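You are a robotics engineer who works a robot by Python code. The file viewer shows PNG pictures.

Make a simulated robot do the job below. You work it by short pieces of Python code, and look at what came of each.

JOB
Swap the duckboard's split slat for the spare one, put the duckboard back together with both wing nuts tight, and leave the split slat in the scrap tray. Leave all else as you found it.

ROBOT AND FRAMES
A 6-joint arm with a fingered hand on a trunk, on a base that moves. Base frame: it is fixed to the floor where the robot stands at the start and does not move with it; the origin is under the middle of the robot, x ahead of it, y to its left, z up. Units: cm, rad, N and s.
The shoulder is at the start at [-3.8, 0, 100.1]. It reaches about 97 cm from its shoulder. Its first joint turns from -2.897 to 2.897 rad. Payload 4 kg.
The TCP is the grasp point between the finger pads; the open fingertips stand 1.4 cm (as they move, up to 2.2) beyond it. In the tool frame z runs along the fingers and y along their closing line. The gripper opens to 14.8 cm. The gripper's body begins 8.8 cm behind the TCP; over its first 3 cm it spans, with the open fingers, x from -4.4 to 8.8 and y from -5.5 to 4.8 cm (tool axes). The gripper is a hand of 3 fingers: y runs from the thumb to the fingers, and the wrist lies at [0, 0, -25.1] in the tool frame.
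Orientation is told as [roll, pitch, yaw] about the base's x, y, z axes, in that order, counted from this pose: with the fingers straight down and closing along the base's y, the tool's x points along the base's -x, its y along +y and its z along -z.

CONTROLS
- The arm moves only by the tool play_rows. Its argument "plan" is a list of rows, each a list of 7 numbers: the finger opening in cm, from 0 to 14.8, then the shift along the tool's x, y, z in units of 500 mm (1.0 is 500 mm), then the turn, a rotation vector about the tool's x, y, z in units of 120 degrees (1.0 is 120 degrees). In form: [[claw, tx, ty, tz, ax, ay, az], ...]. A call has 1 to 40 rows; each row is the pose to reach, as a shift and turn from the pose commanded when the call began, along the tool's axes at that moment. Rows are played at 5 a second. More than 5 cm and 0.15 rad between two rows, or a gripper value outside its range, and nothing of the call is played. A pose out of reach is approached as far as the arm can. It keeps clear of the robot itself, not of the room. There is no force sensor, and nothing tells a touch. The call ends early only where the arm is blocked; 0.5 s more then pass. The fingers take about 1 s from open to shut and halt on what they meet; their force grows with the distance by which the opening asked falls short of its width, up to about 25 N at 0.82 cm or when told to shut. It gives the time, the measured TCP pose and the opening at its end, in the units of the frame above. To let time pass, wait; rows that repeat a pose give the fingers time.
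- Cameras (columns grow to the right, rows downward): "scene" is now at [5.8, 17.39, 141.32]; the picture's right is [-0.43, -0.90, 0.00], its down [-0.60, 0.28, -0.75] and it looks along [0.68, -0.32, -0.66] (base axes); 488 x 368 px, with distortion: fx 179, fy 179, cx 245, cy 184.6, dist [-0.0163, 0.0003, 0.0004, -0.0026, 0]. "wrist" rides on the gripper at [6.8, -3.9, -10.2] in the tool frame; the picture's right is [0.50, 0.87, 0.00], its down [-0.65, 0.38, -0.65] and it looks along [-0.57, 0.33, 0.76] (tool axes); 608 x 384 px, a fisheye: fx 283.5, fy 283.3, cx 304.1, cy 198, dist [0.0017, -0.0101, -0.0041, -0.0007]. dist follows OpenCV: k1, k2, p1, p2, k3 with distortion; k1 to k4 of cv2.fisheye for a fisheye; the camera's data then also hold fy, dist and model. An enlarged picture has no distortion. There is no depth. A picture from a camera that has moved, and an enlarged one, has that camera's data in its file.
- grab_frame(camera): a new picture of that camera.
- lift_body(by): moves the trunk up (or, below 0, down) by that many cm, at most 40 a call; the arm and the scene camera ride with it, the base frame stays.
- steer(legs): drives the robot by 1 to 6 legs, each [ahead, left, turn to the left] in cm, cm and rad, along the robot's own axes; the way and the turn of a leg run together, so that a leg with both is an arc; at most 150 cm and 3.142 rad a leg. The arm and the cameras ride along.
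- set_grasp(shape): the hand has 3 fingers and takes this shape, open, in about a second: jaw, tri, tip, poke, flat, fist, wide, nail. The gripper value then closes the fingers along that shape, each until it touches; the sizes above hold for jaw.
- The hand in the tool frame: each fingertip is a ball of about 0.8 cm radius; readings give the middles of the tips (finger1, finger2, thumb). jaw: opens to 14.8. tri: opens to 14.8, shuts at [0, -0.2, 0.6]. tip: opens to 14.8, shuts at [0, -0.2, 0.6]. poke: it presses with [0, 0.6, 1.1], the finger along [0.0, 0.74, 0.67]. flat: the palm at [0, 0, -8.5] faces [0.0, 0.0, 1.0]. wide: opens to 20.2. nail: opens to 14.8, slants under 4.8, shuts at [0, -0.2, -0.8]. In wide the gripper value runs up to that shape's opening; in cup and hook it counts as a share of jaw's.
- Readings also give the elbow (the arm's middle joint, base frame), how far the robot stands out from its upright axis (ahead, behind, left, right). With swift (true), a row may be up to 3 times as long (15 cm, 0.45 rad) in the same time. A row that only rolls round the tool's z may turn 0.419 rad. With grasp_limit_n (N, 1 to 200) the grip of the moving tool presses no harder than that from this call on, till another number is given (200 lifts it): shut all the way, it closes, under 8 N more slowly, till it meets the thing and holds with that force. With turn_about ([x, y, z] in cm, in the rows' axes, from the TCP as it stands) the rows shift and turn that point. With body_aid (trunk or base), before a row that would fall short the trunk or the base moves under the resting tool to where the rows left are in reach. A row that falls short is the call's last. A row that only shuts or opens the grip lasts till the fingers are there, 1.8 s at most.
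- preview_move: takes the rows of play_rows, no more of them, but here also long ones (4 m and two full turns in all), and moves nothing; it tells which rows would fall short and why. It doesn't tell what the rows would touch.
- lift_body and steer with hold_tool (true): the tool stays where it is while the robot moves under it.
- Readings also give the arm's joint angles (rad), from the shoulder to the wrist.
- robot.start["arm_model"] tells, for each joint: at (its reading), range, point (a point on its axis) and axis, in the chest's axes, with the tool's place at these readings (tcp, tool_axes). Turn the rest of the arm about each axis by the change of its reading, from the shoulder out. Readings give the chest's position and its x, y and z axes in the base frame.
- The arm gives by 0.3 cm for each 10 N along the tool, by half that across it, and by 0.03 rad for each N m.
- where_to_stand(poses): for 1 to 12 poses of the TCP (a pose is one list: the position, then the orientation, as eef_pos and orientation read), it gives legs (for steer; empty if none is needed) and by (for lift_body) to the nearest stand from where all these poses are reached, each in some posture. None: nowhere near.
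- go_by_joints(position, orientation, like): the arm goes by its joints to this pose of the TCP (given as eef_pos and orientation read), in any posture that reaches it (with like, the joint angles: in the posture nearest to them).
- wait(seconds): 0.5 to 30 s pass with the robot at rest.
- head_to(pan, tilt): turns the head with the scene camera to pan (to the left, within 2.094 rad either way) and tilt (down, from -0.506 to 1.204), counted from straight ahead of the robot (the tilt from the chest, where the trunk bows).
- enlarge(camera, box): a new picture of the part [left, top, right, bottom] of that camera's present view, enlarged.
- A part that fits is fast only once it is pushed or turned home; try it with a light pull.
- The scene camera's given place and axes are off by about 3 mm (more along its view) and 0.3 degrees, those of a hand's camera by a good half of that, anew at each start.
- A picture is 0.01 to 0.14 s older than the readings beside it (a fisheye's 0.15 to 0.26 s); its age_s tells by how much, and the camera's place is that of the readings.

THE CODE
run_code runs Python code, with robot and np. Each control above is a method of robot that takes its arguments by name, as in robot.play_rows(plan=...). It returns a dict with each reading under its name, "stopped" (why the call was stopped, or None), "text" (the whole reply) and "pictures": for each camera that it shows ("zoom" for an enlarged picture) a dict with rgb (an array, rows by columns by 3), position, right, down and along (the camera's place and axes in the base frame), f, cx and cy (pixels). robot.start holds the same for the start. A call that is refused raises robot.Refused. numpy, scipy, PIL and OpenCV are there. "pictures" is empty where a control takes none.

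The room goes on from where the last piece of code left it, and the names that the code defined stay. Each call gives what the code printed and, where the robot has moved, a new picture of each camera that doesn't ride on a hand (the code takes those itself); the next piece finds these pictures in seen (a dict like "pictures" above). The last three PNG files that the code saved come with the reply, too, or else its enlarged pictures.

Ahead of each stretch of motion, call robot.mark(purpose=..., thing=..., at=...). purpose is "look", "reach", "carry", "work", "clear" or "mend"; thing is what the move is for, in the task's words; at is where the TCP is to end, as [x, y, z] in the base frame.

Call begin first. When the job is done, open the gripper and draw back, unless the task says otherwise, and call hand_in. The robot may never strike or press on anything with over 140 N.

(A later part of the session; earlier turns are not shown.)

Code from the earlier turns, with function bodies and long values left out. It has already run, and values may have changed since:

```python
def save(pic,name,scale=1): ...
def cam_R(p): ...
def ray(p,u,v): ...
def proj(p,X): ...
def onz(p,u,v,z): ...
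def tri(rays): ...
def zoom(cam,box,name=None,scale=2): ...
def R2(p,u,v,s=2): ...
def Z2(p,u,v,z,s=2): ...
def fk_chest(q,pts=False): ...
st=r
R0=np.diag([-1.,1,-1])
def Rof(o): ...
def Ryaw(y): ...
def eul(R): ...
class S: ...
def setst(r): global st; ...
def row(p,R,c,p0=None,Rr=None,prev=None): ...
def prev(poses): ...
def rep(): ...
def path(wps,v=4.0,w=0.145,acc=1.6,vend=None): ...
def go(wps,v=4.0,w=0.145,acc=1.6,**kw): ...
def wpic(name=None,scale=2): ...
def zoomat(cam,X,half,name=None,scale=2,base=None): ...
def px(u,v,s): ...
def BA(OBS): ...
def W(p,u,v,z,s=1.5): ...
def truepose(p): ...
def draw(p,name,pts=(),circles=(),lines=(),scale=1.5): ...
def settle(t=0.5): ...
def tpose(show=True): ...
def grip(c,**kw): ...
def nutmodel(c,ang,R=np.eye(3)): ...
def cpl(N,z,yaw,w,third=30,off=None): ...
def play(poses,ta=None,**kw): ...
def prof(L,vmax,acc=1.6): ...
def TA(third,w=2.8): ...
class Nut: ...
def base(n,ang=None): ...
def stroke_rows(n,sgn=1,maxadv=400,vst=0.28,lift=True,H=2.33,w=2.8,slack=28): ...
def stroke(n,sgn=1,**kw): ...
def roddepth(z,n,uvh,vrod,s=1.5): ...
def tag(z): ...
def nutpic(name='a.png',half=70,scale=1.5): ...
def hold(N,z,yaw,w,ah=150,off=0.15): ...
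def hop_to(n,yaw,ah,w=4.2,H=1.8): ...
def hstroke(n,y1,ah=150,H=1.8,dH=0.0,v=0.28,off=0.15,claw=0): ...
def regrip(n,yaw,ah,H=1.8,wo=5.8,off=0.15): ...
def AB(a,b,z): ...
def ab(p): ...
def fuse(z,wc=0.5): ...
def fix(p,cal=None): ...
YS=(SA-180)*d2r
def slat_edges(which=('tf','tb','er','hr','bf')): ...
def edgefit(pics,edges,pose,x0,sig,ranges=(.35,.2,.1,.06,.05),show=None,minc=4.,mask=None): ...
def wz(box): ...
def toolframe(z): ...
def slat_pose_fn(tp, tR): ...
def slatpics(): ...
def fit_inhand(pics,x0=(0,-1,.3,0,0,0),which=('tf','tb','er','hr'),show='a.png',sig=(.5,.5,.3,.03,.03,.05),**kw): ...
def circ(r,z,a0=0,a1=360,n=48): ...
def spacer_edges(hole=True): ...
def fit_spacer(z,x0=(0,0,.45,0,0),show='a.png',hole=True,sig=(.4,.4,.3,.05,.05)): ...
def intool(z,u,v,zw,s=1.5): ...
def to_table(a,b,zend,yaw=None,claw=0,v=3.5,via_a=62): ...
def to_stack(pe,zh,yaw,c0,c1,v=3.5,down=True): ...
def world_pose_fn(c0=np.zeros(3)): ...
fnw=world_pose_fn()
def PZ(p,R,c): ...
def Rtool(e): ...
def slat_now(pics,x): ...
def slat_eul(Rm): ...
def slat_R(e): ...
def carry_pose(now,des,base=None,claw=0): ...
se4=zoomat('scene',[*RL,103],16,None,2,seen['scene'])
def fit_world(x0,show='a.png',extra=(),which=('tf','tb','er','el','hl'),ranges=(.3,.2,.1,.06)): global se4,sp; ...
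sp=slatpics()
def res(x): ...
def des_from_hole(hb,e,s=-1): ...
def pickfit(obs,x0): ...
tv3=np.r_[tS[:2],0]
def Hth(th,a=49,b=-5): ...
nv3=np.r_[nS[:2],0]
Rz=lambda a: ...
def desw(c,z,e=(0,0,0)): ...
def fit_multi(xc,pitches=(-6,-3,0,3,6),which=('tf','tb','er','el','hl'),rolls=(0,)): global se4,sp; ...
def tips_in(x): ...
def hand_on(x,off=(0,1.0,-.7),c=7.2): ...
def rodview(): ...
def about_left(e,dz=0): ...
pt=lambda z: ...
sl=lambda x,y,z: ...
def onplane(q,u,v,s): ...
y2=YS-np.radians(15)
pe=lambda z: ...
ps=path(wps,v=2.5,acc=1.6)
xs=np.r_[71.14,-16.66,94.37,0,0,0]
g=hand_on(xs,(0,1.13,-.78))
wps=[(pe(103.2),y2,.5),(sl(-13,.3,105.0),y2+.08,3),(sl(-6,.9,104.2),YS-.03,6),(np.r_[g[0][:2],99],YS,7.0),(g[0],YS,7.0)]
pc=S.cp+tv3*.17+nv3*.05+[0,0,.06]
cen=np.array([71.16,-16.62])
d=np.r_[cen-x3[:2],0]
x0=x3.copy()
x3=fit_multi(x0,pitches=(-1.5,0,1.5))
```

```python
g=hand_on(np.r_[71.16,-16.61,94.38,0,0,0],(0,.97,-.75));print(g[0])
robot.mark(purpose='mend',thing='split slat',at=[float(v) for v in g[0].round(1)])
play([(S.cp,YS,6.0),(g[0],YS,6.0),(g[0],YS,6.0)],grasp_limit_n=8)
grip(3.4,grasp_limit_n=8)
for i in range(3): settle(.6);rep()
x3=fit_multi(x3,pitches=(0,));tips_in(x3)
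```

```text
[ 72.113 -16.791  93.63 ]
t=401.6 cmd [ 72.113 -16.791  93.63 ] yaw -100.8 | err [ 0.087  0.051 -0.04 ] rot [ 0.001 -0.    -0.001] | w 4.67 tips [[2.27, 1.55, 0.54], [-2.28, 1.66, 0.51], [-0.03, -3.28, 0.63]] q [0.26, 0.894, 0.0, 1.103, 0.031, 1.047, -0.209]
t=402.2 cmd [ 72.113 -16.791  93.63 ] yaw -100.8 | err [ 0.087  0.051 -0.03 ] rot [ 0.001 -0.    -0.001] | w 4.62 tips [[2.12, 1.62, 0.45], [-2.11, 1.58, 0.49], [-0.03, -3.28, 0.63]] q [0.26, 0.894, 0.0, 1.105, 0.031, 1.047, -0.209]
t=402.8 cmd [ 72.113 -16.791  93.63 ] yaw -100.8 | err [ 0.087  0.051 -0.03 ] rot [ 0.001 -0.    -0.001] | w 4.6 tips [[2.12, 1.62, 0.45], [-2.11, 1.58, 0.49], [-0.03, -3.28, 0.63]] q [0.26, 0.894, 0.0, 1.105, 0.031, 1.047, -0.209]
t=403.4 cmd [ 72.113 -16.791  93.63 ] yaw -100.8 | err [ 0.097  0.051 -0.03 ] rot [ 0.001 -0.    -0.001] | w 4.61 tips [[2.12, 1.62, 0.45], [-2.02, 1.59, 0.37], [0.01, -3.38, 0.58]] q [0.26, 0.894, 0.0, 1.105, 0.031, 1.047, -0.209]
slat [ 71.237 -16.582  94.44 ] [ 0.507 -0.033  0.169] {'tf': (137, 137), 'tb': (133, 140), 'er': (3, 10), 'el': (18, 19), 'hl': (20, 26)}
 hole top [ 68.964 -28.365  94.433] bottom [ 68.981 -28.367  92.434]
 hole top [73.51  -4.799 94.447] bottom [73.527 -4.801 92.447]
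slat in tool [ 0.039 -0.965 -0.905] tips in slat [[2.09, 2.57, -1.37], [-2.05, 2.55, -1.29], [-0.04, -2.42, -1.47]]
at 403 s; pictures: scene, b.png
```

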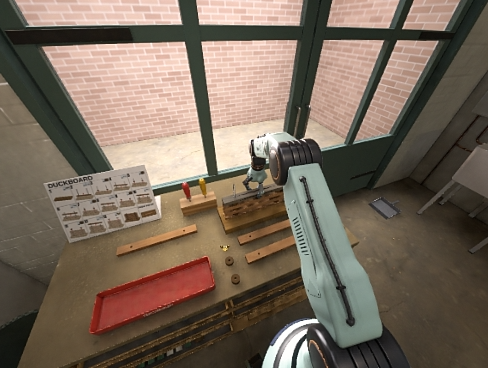

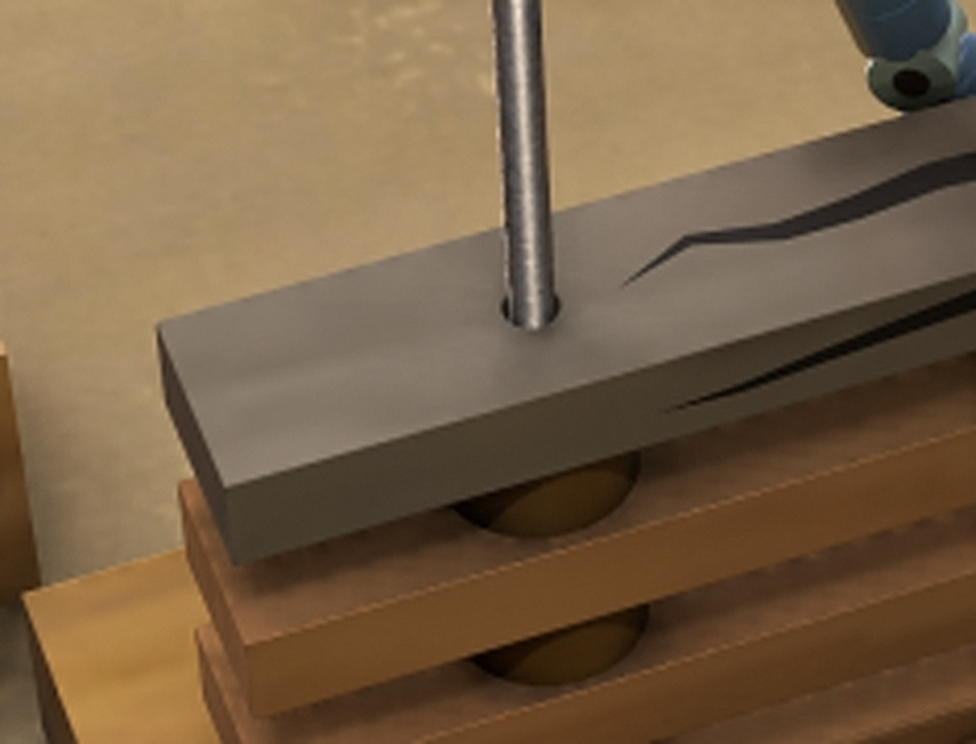

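```python
pc=S.cp.copy();robot.mark(purpose='carry',thing='split slat',at=[float(pc[0]),float(pc[1]),105.3])
d=np.r_[-.06,-.03,0]
play([(pc+d+[0,0,.25],YS,3.4),(pc+d+[0,0,.7],YS,3.4)]);rep();settle()
x0=x3.copy();x0[2]+=.55;x0[:2]=cen
x3=fit_multi(x0,pitches=(-1.5,0,1.5));tips_in(x3)
```

```text
t=404.2 cmd [ 72.053 -16.821  94.33 ] yaw -100.8 | err [ 0.017  0.001 -0.03 ] rot [ 0.001 -0.    -0.001] | w 4.59 tips [[2.12, 1.62, 0.45], [-2.02, 1.59, 0.37], [0.01, -3.38, 0.58]] q [0.262, 0.883, 0.0, 1.101, 0.031, 1.058, -0.211]
slat [ 71.15  -16.684  95.182] [ 0.784 -0.204  0.502] {'tf': (134, 134), 'tb': (119, 138), 'er': (4, 9), 'el': (18, 19), 'hl': (23, 27)}
 hole top [ 68.809 -28.454  95.14 ] bottom [ 68.837 -28.452  93.14 ]
 hole top [73.492 -4.915 95.225] bottom [73.52  -4.914 93.225]
slat in tool [ 0.051 -1.009 -0.863] tips in slat [[1.91, 2.47, -1.29], [-2.05, 2.6, -1.26], [-0.06, -2.39, -1.42]]
at 405 s; pictures: scene, b.png
```

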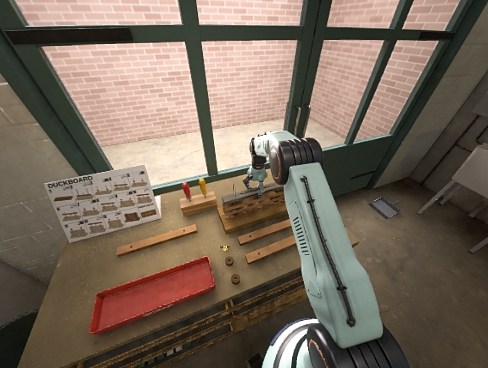

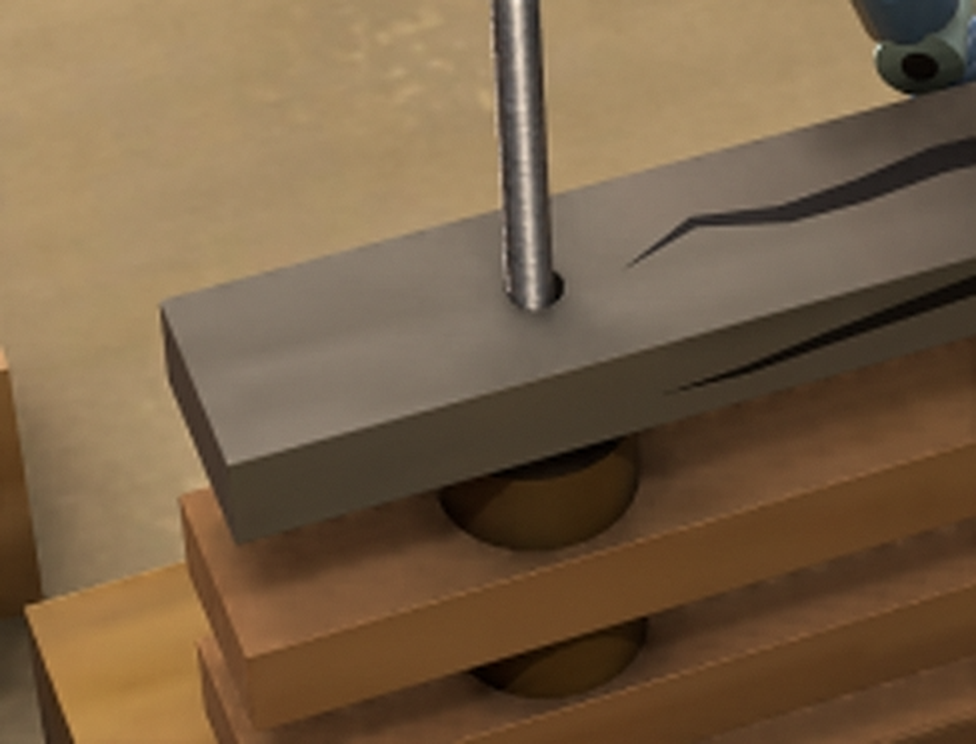

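```python
cen=np.array([71.17,-16.61])
def slide(x,steps,claw=3.4,gain=.7,lim=1.8,quiet=False):
    for dz in steps:
        p0,Rm=fnw(x);mid=p0+Rm@[0,0,-1]
        d=np.r_[np.clip((cen-mid[:2])*gain,-.12,.12),0];pc=S.cp.copy();n=max(2,int(np.ceil(abs(dz)/.6))+1);tl=tuple(S.tilt)
        fs=np.linspace(0,1,n+1)[1:];fs=.5*fs+.25*(1-np.cos(np.pi*fs))
        play([(pc+d*min(1,2*f)+[0,0,dz*f],S.yaw,claw,tl) for f in fs]);settle();rep()
        x0=x.copy();x0[:3]+=S.cp-pc
        x=fit_multi(x0,pitches=(-2,0,2));tips_in(x)
        if abs(np.degrees(x[4]))>lim or abs(x[2]-x0[2])>.35 or abs(np.degrees(x[3]))>3.5: print('HALT');break
    return x
x3=slide(x3,(1.0,1.4,1.8))
```

```text
t=406.1 cmd [ 72.057 -16.769  95.33 ] yaw -100.8 | err [-0.067 -0.021 -0.13 ] rot [ 0.001 -0.    -0.001] | w 4.58 tips [[1.94, 1.49, 0.4], [-2.02, 1.59, 0.37], [0.01, -3.38, 0.58]] q [0.262, 0.867, 0.0, 1.101, 0.031, 1.073, -0.211]
slat [ 71.163 -16.67   96.144] [1.116 0.162 0.363] {'tf': (134, 134), 'tb': (136, 140), 'er': (7, 9), 'el': (18, 19), 'hl': (23, 28)}
 hole top [ 68.85  -28.445  96.178] bottom [ 68.887 -28.458  94.179]
 hole top [73.476 -4.895 96.11 ] bottom [73.513 -4.908 94.111]
slat in tool [-0.059 -1.004 -0.749] tips in slat [[2.02, 2.46, -1.18], [-1.94, 2.58, -1.17], [0.06, -2.4, -1.29]]
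t=407.8 cmd [ 72.049 -16.723  96.73 ] yaw -100.8 | err [ 0.001  0.043 -0.13 ] rot [ 0.001 -0.    -0.001] | w 4.57 tips [[1.94, 1.49, 0.4], [-2.02, 1.59, 0.37], [0.01, -3.38, 0.58]] q [0.262, 0.85, 0.0, 1.094, 0.031, 1.098, -0.209]
slat [ 71.121 -16.624  97.495] [1.053 0.192 0.417] {'tf': (134, 134), 'tb': (138, 140), 'er': (6, 9), 'el': (18, 19), 'hl': (24, 27)}
 hole top [ 68.797 -28.397  97.535] bottom [ 68.832 -28.41   95.535]
 hole top [73.445 -4.851 97.455] bottom [73.48  -4.865 95.455]
slat in tool [-0.008 -0.967 -0.802] tips in slat [[1.97, 2.42, -1.23], [-1.99, 2.55, -1.23], [0.01, -2.44, -1.34]]
t=409.5 cmd [ 72.071 -16.709  98.53 ] yaw -100.8 | err [-0.051  0.009 -0.18 ] rot [ 0.001 -0.    -0.001] | w 4.57 tips [[1.94, 1.49, 0.4], [-2.02, 1.59, 0.37], [0.01, -3.38, 0.58]] q [0.262, 0.829, 0.0, 1.084, 0.031, 1.131, -0.209]
slat [ 71.081 -16.538  99.357] [ 1.126 -0.349 -0.16 ] {'tf': (82, 122), 'tb': (95, 126), 'er': (4, 5), 'el': (17, 19), 'hl': (22, 28)}
 hole top [ 68.876 -28.334  99.284] bottom [ 68.917 -28.329  97.284]
 hole top [73.287 -4.743 99.43 ] bottom [73.328 -4.738 97.431]
slat in tool [-0.075 -1.054 -0.828] tips in slat [[2.0, 2.53, -1.28], [-1.96, 2.62, -1.24], [0.09, -2.35, -1.37]]
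at 409 s; pictures: scene, b.png
```

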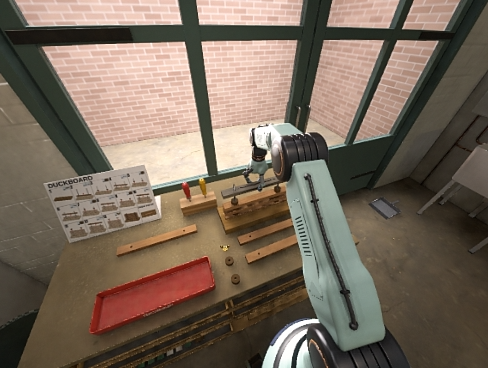

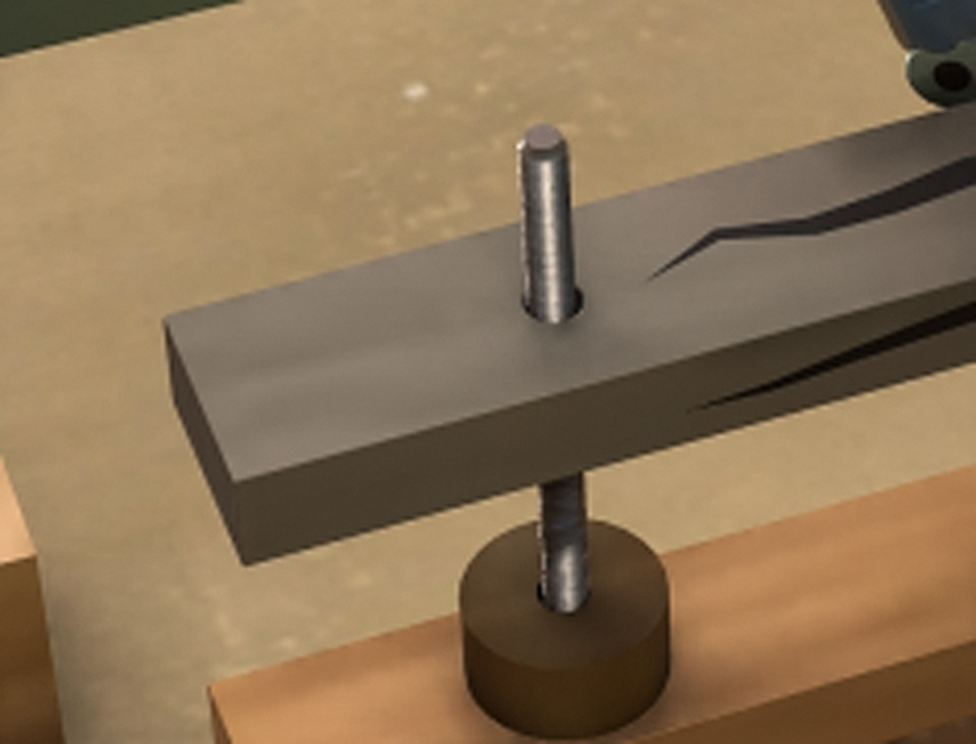

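```python
x3=slide(x3,(2.4,2.4),gain=.4)
REF_in=dict(x=x3.copy(),cp=S.cp.copy(),sp=sp,se=se4);save(se4,'c.png',1)
x3=slide(x3,(1.5,),gain=0)
REF_up=dict(x=x3.copy(),cp=S.cp.copy(),sp=sp,se=se4)
pw=wpic('d.png')
```

```text
t=411.2 cmd [ 72.098 -16.738 100.93 ] yaw -100.8 | err [ 0.032 -0.002 -0.08 ] rot [ 0.001 -0.    -0.001] | w 4.57 tips [[1.94, 1.49, 0.4], [-2.02, 1.59, 0.37], [0.01, -3.38, 0.58]] q [0.264, 0.805, 0.0, 1.058, 0.03, 1.182, -0.208]
slat [ 71.039 -16.531 101.835] [ 1.112 -0.156 -0.067] {'tf': (72, 113), 'tb': (109, 146), 'er': (10, 10), 'el': (17, 19), 'hl': (18, 27)}
 hole top [ 68.815 -28.323 101.803] bottom [ 68.854 -28.324  99.803]
 hole top [ 73.264  -4.739 101.868] bottom [73.303 -4.74  99.868]
slat in tool [ 0.101 -1.057 -0.953] tips in slat [[1.83, 2.53, -1.4], [-2.13, 2.62, -1.37], [-0.09, -2.35, -1.49]]
t=413.0 cmd [ 72.142 -16.77  103.33 ] yaw -100.8 | err [-0.062  0.04  -0.09 ] rot [ 0.001 -0.    -0.001] | w 4.57 tips [[1.94, 1.49, 0.4], [-2.02, 1.59, 0.37], [0.01, -3.38, 0.58]] q [0.265, 0.784, 0.0, 1.026, 0.03, 1.232, -0.208]
slat [ 71.122 -16.609 104.15 ] [ 1.261  0.12  -0.098] {'tf': (73, 111), 'tb': (83, 117), 'er': (10, 10), 'el': (17, 19), 'hl': (28, 28)}
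 hole top [ 68.904 -28.403 104.175] bottom [ 68.947 -28.415 102.176]
 hole top [ 73.34   -4.816 104.125] bottom [ 73.383  -4.829 102.126]
slat in tool [ 0.086 -1.066 -0.876] tips in slat [[1.85, 2.54, -1.32], [-2.11, 2.62, -1.3], [-0.06, -2.34, -1.41]]
t=414.7 cmd [ 72.142 -16.77  104.83 ] yaw -100.8 | err [ 0.078 -0.12  -0.12 ] rot [ 0.001 -0.    -0.001] | w 4.54 tips [[1.94, 1.49, 0.4], [-2.02, 1.59, 0.37], [0.01, -3.38, 0.58]] q [0.265, 0.775, 0.0, 1.0, 0.03, 1.269, -0.208]
slat [ 71.002 -16.575 105.848] [1.361 0.338 0.406] {'tf': (100, 104), 'tb': (134, 138), 'er': (0, 0), 'el': (19, 19), 'hl': (28, 28)}
 hole top [ 68.68  -28.348 105.919] bottom [ 68.725 -28.369 103.919]
 hole top [ 73.324  -4.802 105.777] bottom [ 73.368  -4.822 103.778]
slat in tool [-0.009 -1.082 -1.128] tips in slat [[1.98, 2.52, -1.56], [-1.98, 2.65, -1.58], [0.02, -2.33, -1.66]]
at 415 s; pictures: scene, c.png, b.png, d.png
```

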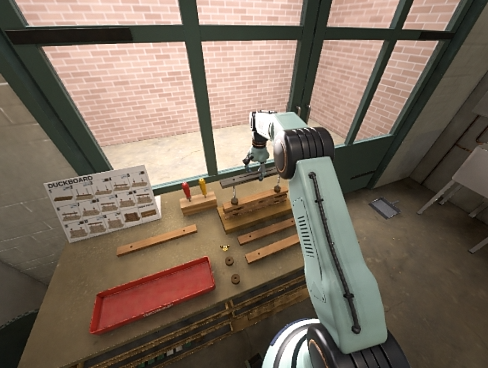

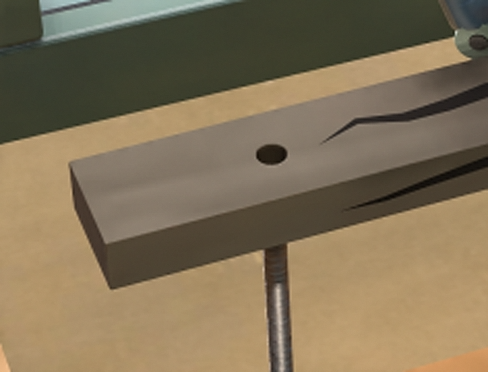

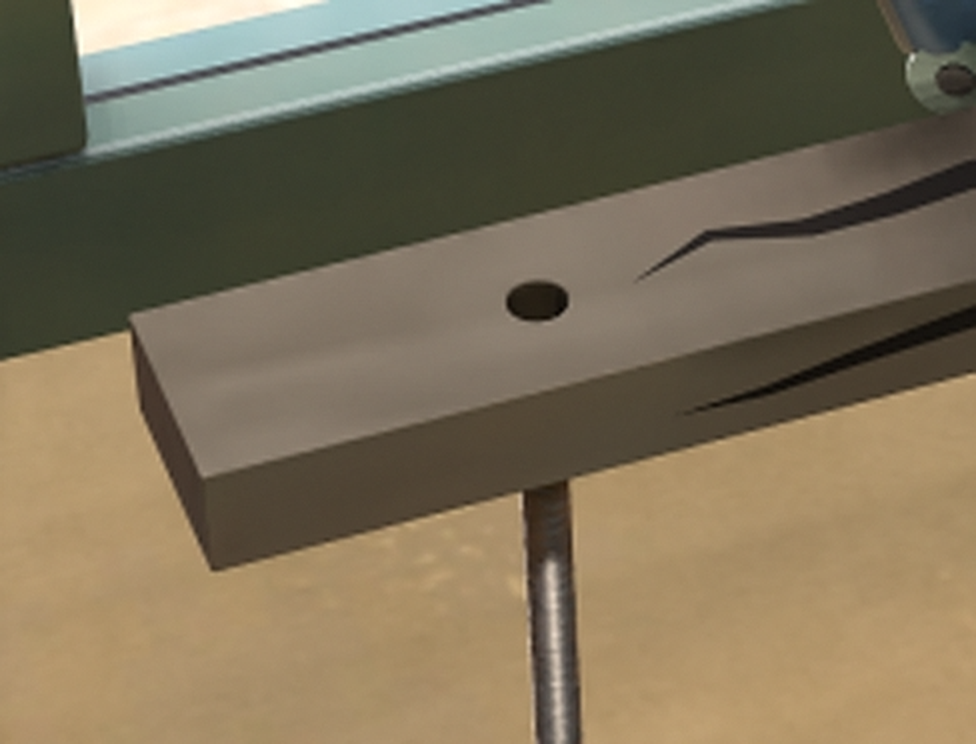

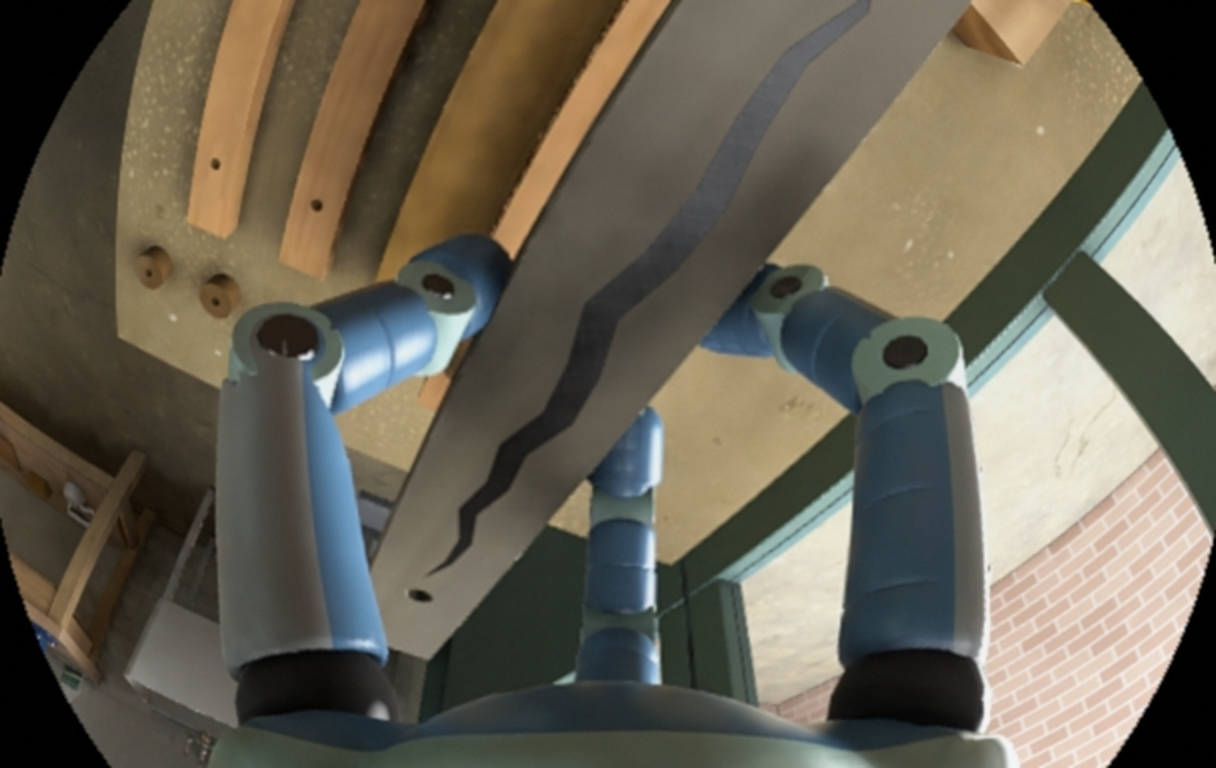

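```python
zt=zoomat('scene',AB(49,49.4,80),75,'a.png',scale=2)
q=fix(zt)
rimL=[AB(a,b,82.75) for a,b in ((42.6,28.2),(55.4,28.2),(55.4,70.5),(42.6,70.5),(42.6,28.2))]
draw(zt,'c.png',lines=[rimL],scale=2)
```

```text
at 415 s; pictures: a.png, c.png
```

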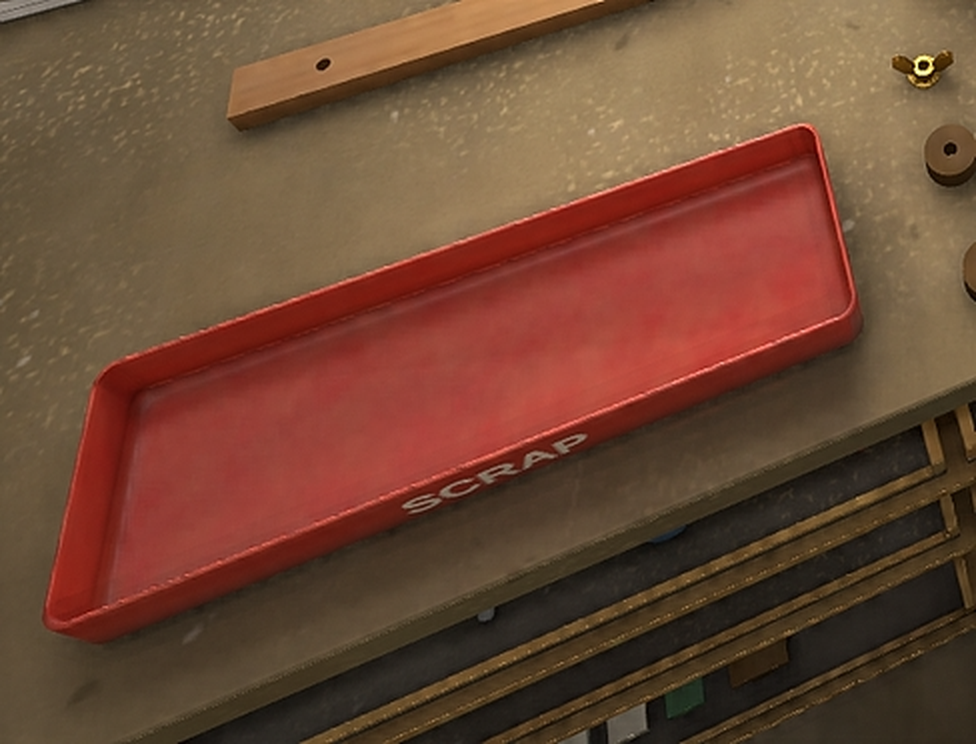

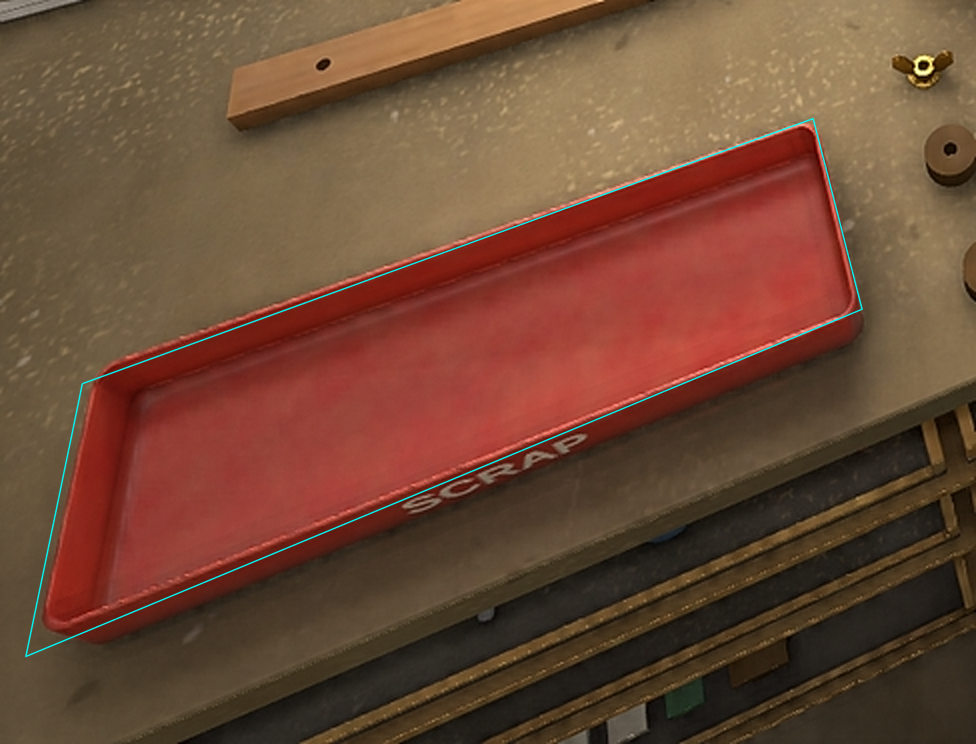

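```python
for zr_ in (81,82,82.75):
    print('z',zr_,{k:[ab(W(zt,u,v,zr_,2)).round(1).tolist() for u,v in P] for k,P in dict(back=((130,358),(790,126)),front=((70,618),(830,316)),left=((93,385),(47,610)),right=((820,145),(855,290))).items()})
print('bottom front',[ab(W(zt,u,v,78,2)).round(1).tolist() for u,v in ((110,641),(850,343))])
for zf in (78.2,78.5): print('floor back',zf,[ab(W(zt,u,v,zf,2)).round(1).tolist() for u,v in ((145,388),(800,155))],'floor left',[ab(W(zt,u,v,zf,2)).round(1).tolist() for u,v in ((132,400),(92,600))])
print('camera',ab(q['position']),q['position'][2])
```

```text
z 81 {'back': [[56.8, 69.2], [56.4, 29.8]], 'front': [[44.2, 69.8], [43.6, 30.1]], 'left': [[56.0, 70.9], [45.0, 70.9]], 'right': [[54.3, 28.2], [44.5, 28.3]]}
z 82 {'back': [[56.3, 68.6], [55.8, 29.8]], 'front': [[43.8, 69.2], [43.2, 30.1]], 'left': [[55.5, 70.3], [44.6, 70.4]], 'right': [[53.8, 28.2], [44.1, 28.3]]}
z 82.75 {'back': [[55.9, 68.2], [55.4, 29.7]], 'front': [[43.5, 68.8], [42.9, 30.0]], 'left': [[55.1, 69.9], [44.3, 69.9]], 'right': [[53.4, 28.2], [43.8, 28.3]]}
bottom front [[43.5, 69.3], [42.8, 29.4]]
floor back 78.2 [[56.2, 69.6], [55.6, 29.7]] floor left [[55.8, 70.2], [45.7, 70.4]]
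floor back 78.5 [[56.0, 69.4], [55.4, 29.7]] floor left [[55.6, 70.0], [45.6, 70.3]]
camera [14.502 27.312] 156.50364805278238
at 415 s; pictures: none, as the robot has not moved
```

```python
def prev(ps):
    rows=[];pv=np.zeros(3)
    for e in ps[:40]:
        tl=e[3] if len(e)>3 else (0,0)
        r_,pv=row(e[0],Rof([tl[0],tl[1],0])@R0.T@Ryaw(e[1]),e[2],prev=pv);rows.append(r_)
    print(robot.preview_move(plan=rows)['text'][:500])
yt=YS-np.radians(.9);pe=AB(50.7,49.1,79.85)
robot.mark(purpose='carry',thing='split slat',at=[float(v) for v in pe.round(1)])
wps=[(AB(70.5,-1.5,105.6),YS,3.4),(AB(58,24,101),YS,3.4),(AB(51.3,46.5,91),yt,3.4),(AB(50.7,49.1,85.5),yt,3.4)]
ps=path(wps,v=3.6,acc=2.6);prev(ps)
play(ps);rep();settle()
zt=zoomat('scene',AB(49,49.4,83),75,'a.png',scale=2);pw=wpic('d.png')
```

```text
every row is in reach
fingertips at the last pose, as now bent (base frame): [[60.9, 40.2, 85.0], [60.1, 36.2, 85.0], [55.6, 39.3, 84.8]]
t=419.3 cmd [59.09  38.596 85.5  ] yaw -101.7 | err [-0.12  -0.116 -0.18 ] rot [-0.004 -0.002  0.006] | w 4.56 tips [[1.94, 1.49, 0.4], [-2.0, 1.61, 0.45], [0.01, -3.38, 0.58]] q [-0.702, 0.845, 0.0, 1.543, -0.11, 0.682, 0.859]
at 420 s; pictures: scene, a.png, d.png
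```

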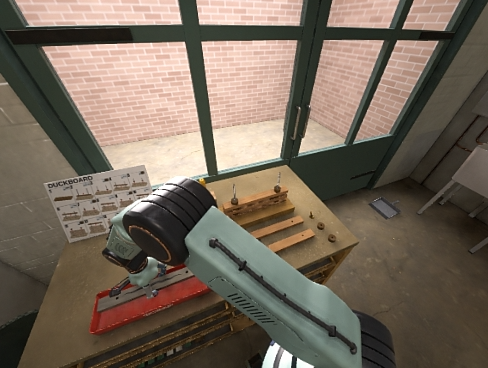

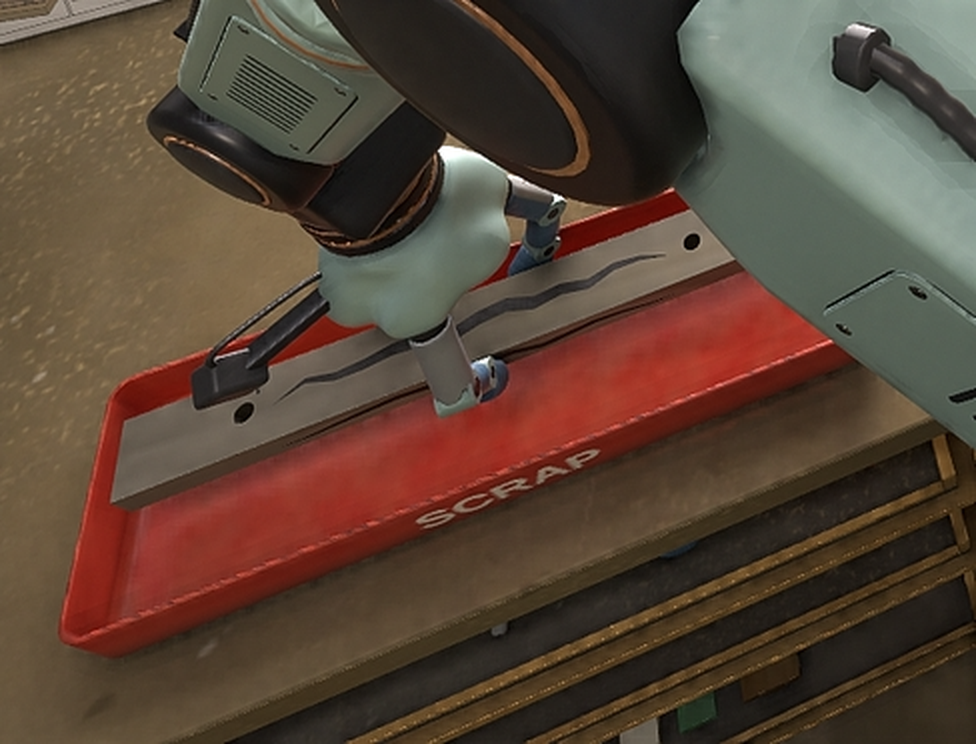

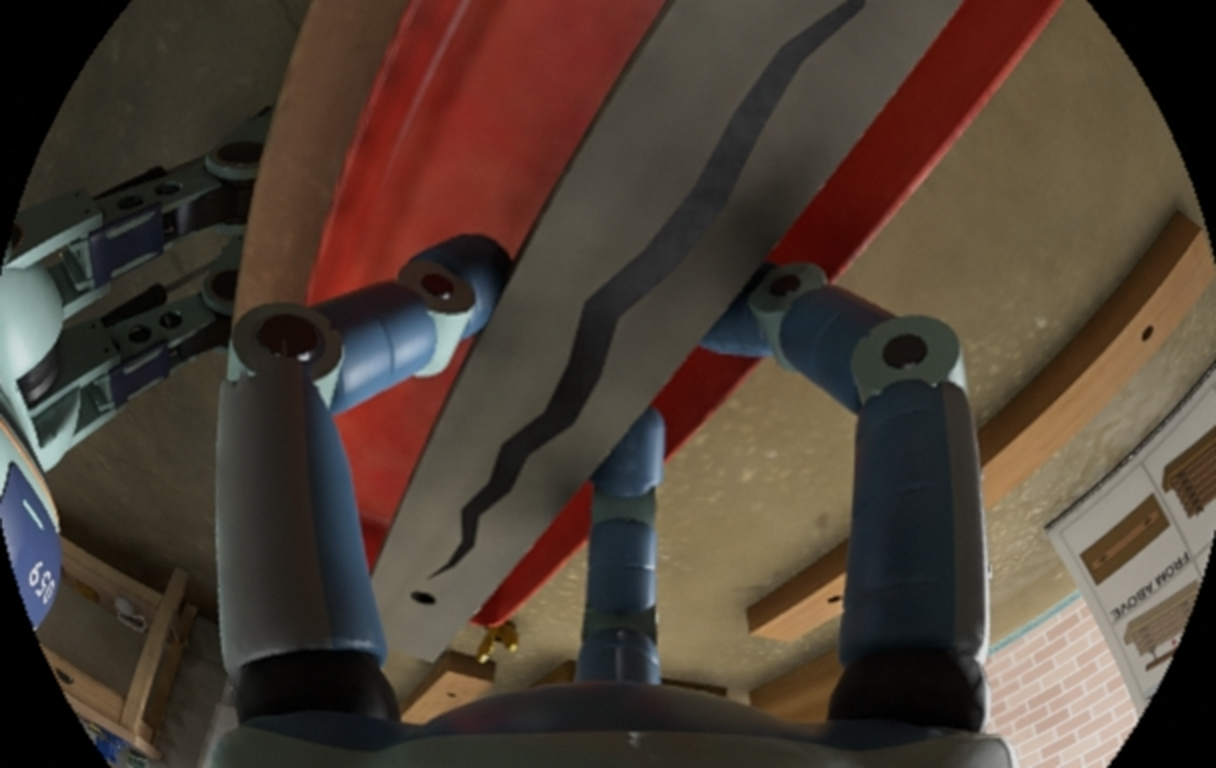

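```python
print([ab(W(zt,u,v,86.3,2)).round(1) for u,v in ((112,503),(126,421),(245,412),(692,241))])
play(path([(AB(50.7,49.1,80.3),yt,3.4)],v=1.8,acc=1.8)+[(pe,yt,3.4)]);rep()
robot.mark(purpose='clear',thing='split slat',at=[float(v) for v in AB(52,49,92).round(1)])
play([(pe,yt,6.1)]);rep()
play(path([(AB(50.7,49.1,84),yt,6.1),(AB(52,49.1,90),yt,6.5)],v=2.6,acc=1.8));rep();settle()
zt=zoomat('scene',AB(49,49.4,83),75,'a.png',scale=2);pw=wpic('d.png')
```

```text
[array([47.6, 66.7]), array([51.6, 66.8]), array([49.7, 60.9]), array([49.8, 37.1])]
t=421.4 cmd [59.09  38.596 79.85 ] yaw -101.7 | err [-0.07  -0.116  0.02 ] rot [-0.003  0.002  0.007] | w 4.53 tips [[1.94, 1.49, 0.4], [-2.0, 1.63, 0.52], [0.01, -3.38, 0.58]] q [-0.693, 0.953, 0.0, 1.508, -0.113, 0.609, 0.859]
t=422.7 cmd [59.09  38.596 79.85 ] yaw -101.7 | err [-0.04  -0.196  0.01 ] rot [-0.    -0.002  0.007] | w 5.88 tips [[2.92, 1.71, 0.44], [-2.99, 1.79, 0.51], [0.04, -3.77, 0.62]] q [-0.695, 0.953, 0.0, 1.508, -0.119, 0.606, 0.864]
t=424.4 cmd [60.367 38.35  90.   ] yaw -101.7 | err [-0.167 -0.01  -0.25 ] rot [-0.003 -0.004  0.007] | w 6.42 tips [[3.4, 2.04, 0.66], [-3.45, 2.1, 0.55], [-0.02, -3.92, 0.67]] q [-0.691, 0.778, 0.0, 1.513, -0.098, 0.777, 0.833]
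at 425 s; pictures: scene, a.png, d.png
```

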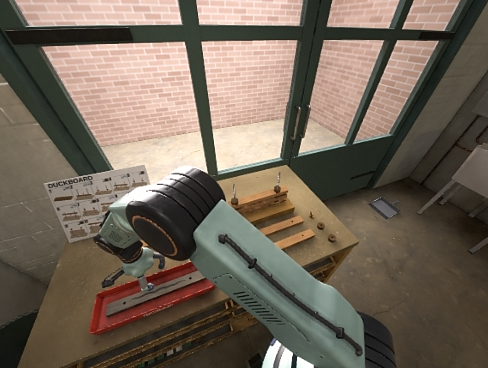

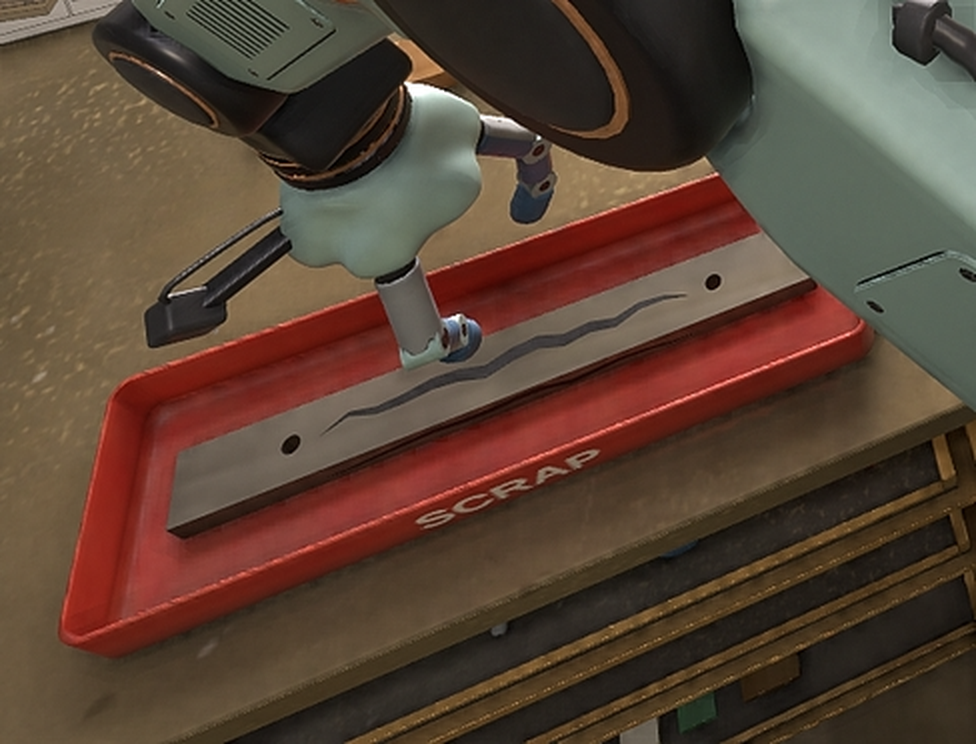

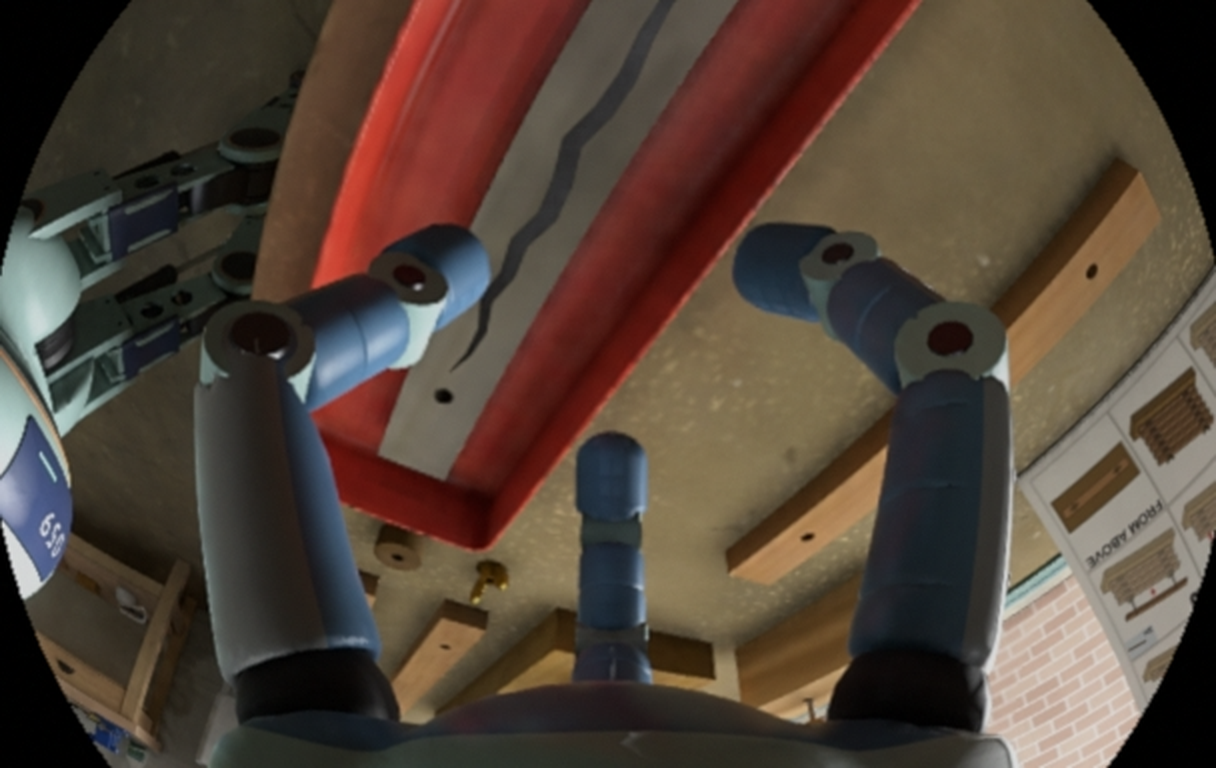

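```python
SPC=np.array([82.02,33.36,80.0]);ysp=YS-np.radians(.55)
gp=SPC+nv3*1.0+[0,0,-.5]
r=robot.where_to_stand(poses=[[*map(float,gp),0,0,float(ysp)],[*map(float,gp+[0,0,8]),0,0,float(ysp)]]);print(r['text'])
print(st['robot x, y, heading'],st['stands out'],ab(np.array(st['robot x, y, heading'][:2])))
```

```text
legs: [[0.0, 30.0, 0.0]]
by: 0.0
[13.08, 7.3, -0.119] [48.9, 26.0, 46.3, 26.0] [11.459  9.648]
at 425 s; pictures: scene
```

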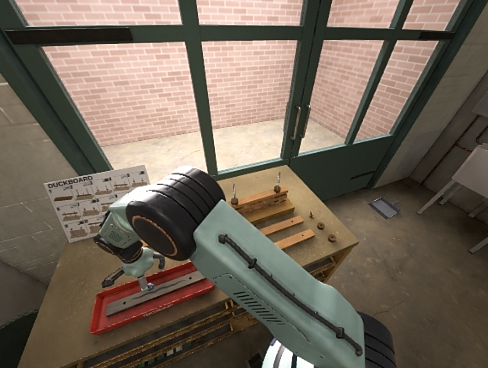

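```python
robot.mark(purpose='reach',thing='spare slat',at=[float(v) for v in gp.round(1)])
r=robot.steer(legs=[[1.0,26.0,0.0]],hold_tool=True);setst(r);print(r['text'])
def resync():
    S.cp=S.p.copy();S.cR=S.R.copy();e=PZ(S.p,S.R,S.claw);S.yaw=e[1];S.tilt=np.array(e[3]);print('resync',S.cp,np.degrees(S.yaw),np.degrees(S.tilt))
print(ab(np.array(st['robot x, y, heading'][:2])),S.p-S.cp)
```

```text
clock: 430.7
eef_pos: [60.03, 37.89, 89.66]
orientation: [0.003, -0.003, -1.77]
gripper_width: 6.43
shape: jaw
fingertips: [[3.4, 2.04, 0.66], [-3.45, 2.1, 0.55], [-0.02, -3.92, 0.67]]
joint angles: [-0.243, 0.525, 0.0, 2.025, -0.059, 0.494, 0.368]
elbow: [40.71, 34.89, 143.59]
trunk travel left (down, up): [-29.9, 1.8]
robot x, y, heading: [17.34, 32.62, -0.125]
stands out: [47.4, 26.0, 36.0, 26.0]
chest position: [12.76, 33.06, 115.43]
chest axes: [[0.9874, -0.1226, -0.0999], [0.1232, 0.9924, 0.0003], [0.0991, -0.0126, 0.995]]
head pan, tilt: [-0.443, 0.719]
[10.84  35.316] [-0.337 -0.46  -0.34 ]
at 431 s; pictures: scene
```

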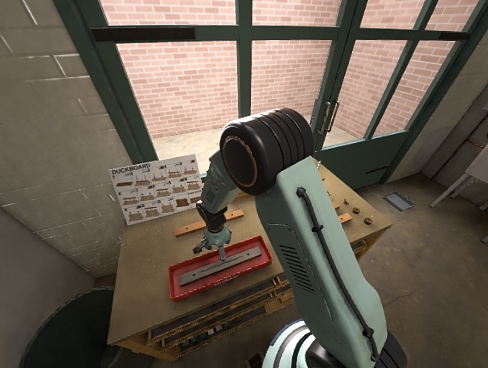

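```python
resync()
ps=path([(AB(66,48.6,88.5),(S.yaw+ysp)/2,7),(np.r_[gp[:2],83.2],ysp,7.0)],v=3.6,acc=2.2);prev(ps)
play(ps);rep();settle();tpose()
xs=fit_multi(np.r_[SPC,0,0,np.radians(-.55)],pitches=(0,));tips_in(xs)
pw=wpic('d.png')
```

```text
resync [60.03 37.89 89.66] -101.41303426784768 [-0.203 -0.134]
every row is in reach
fingertips at the last pose, as now bent (base frame): [[85.7, 36.2, 82.6], [84.3, 29.4, 82.6], [79.1, 34.0, 82.6]]
t=433.1 cmd [83.002 33.173 83.2  ] yaw -101.3 | err [0.058 0.037 0.03 ] rot [-0.003 -0.    -0.002] | w 6.97 tips [[3.68, 2.07, 0.61], [-3.75, 2.13, 0.6], [0.01, -4.25, 0.59]] q [-0.129, 1.127, 0.0, 0.93, -0.021, 0.984, 0.215]
campose [83.049 33.088 83.237] err [ 0.047 -0.085  0.037] rot [-0.006 -0.002 -0.   ] | read err [0.048 0.037 0.01 ]
slat [81.693 33.308 80.088] [-1.017 -0.517  0.483] {'tf': (149, 149), 'tb': (146, 194), 'er': (15, 19), 'el': (19, 19), 'hl': (27, 28)}
 hole top [79.355 21.538 79.98 ] bottom [79.324 21.563 77.98 ]
 hole top [84.03  45.077 80.197] bottom [83.999 45.102 78.197]
slat in tool [-0.035 -1.383  3.145] tips in slat [[3.75, 3.41, 2.55], [-3.68, 3.45, 2.67], [0.09, -2.92, 2.49]]
at 434 s; pictures: scene, b.png, d.png
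```

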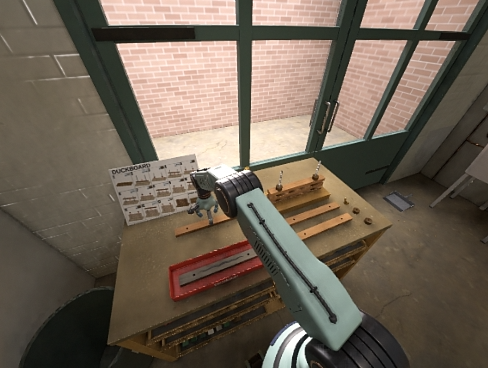

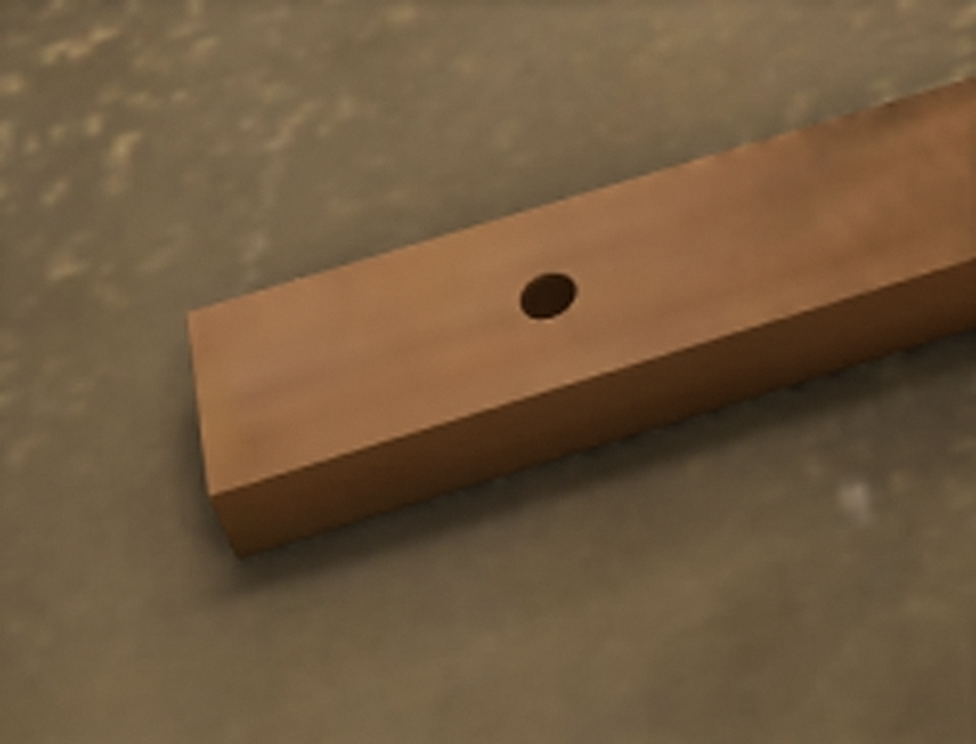

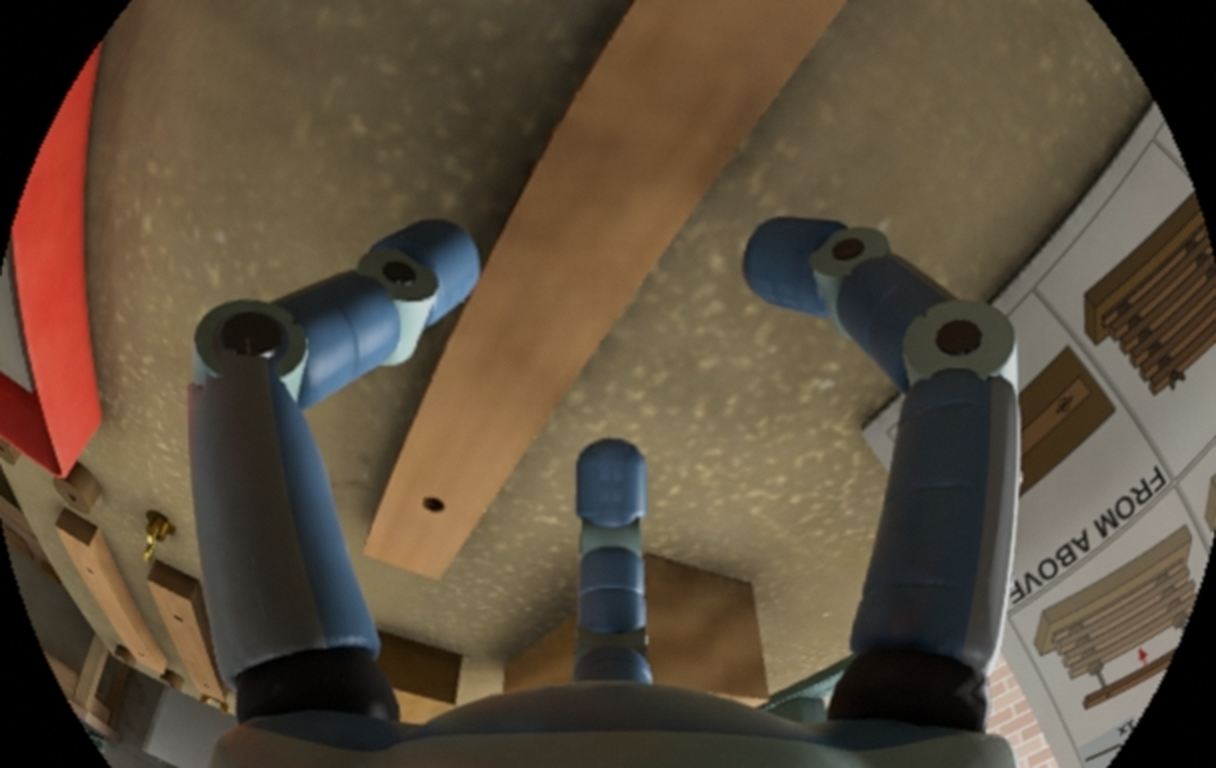

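```python
xg=xs.copy();xg[3]=xg[4]=0;xg[2]=80.0
g=hand_on(xg,(0,.95,-.47));g=(g[0]-np.r_[(S.tp-S.cp)[:2],0]*.6,g[1],7.0,g[3]);print(g)
play([((S.cp+g[0])/2*[1,1,0]+[0,0,82.8],(S.yaw+g[1])/2,7.0),(g[0]+[0,0,2.2],g[1],7.0),(g[0]+[0,0,1.1],g[1],7.0),(g[0]+[0,0,.3],g[1],7.0),g],grasp_limit_n=8);rep();settle()
xs=fit_multi(xs,pitches=(0,));tips_in(xs)
```

```text
(array([82.597, 33.174, 79.53 ]), np.float64(-1.766854178032344), 7.0, (np.float64(0.0), np.float64(0.0)))
t=434.8 cmd [82.597 33.174 79.53 ] yaw -101.2 | err [ 0.123 -0.014  0.04 ] rot [-0.004 -0.002 -0.003] | w 6.97 tips [[3.68, 2.07, 0.61], [-3.75, 2.13, 0.6], [0.01, -4.25, 0.59]] q [-0.129, 1.183, 0.0, 0.927, -0.021, 0.93, 0.216]
slat [81.748 33.33  80.057] [-0.878 -0.247  0.53 ] {'tf': (151, 151), 'tb': (140, 154), 'er': (13, 14), 'el': (19, 19), 'hl': (26, 28)}
 hole top [79.401 21.561 80.006] bottom [79.373 21.576 78.006]
 hole top [84.096 45.098 80.109] bottom [84.067 45.112 78.109]
slat in tool [ 0.02  -1.042 -0.346] tips in slat [[3.65, 3.14, -0.93], [-3.78, 3.18, -0.86], [-0.01, -3.19, -0.99]]
at 435 s; pictures: scene, b.png
```

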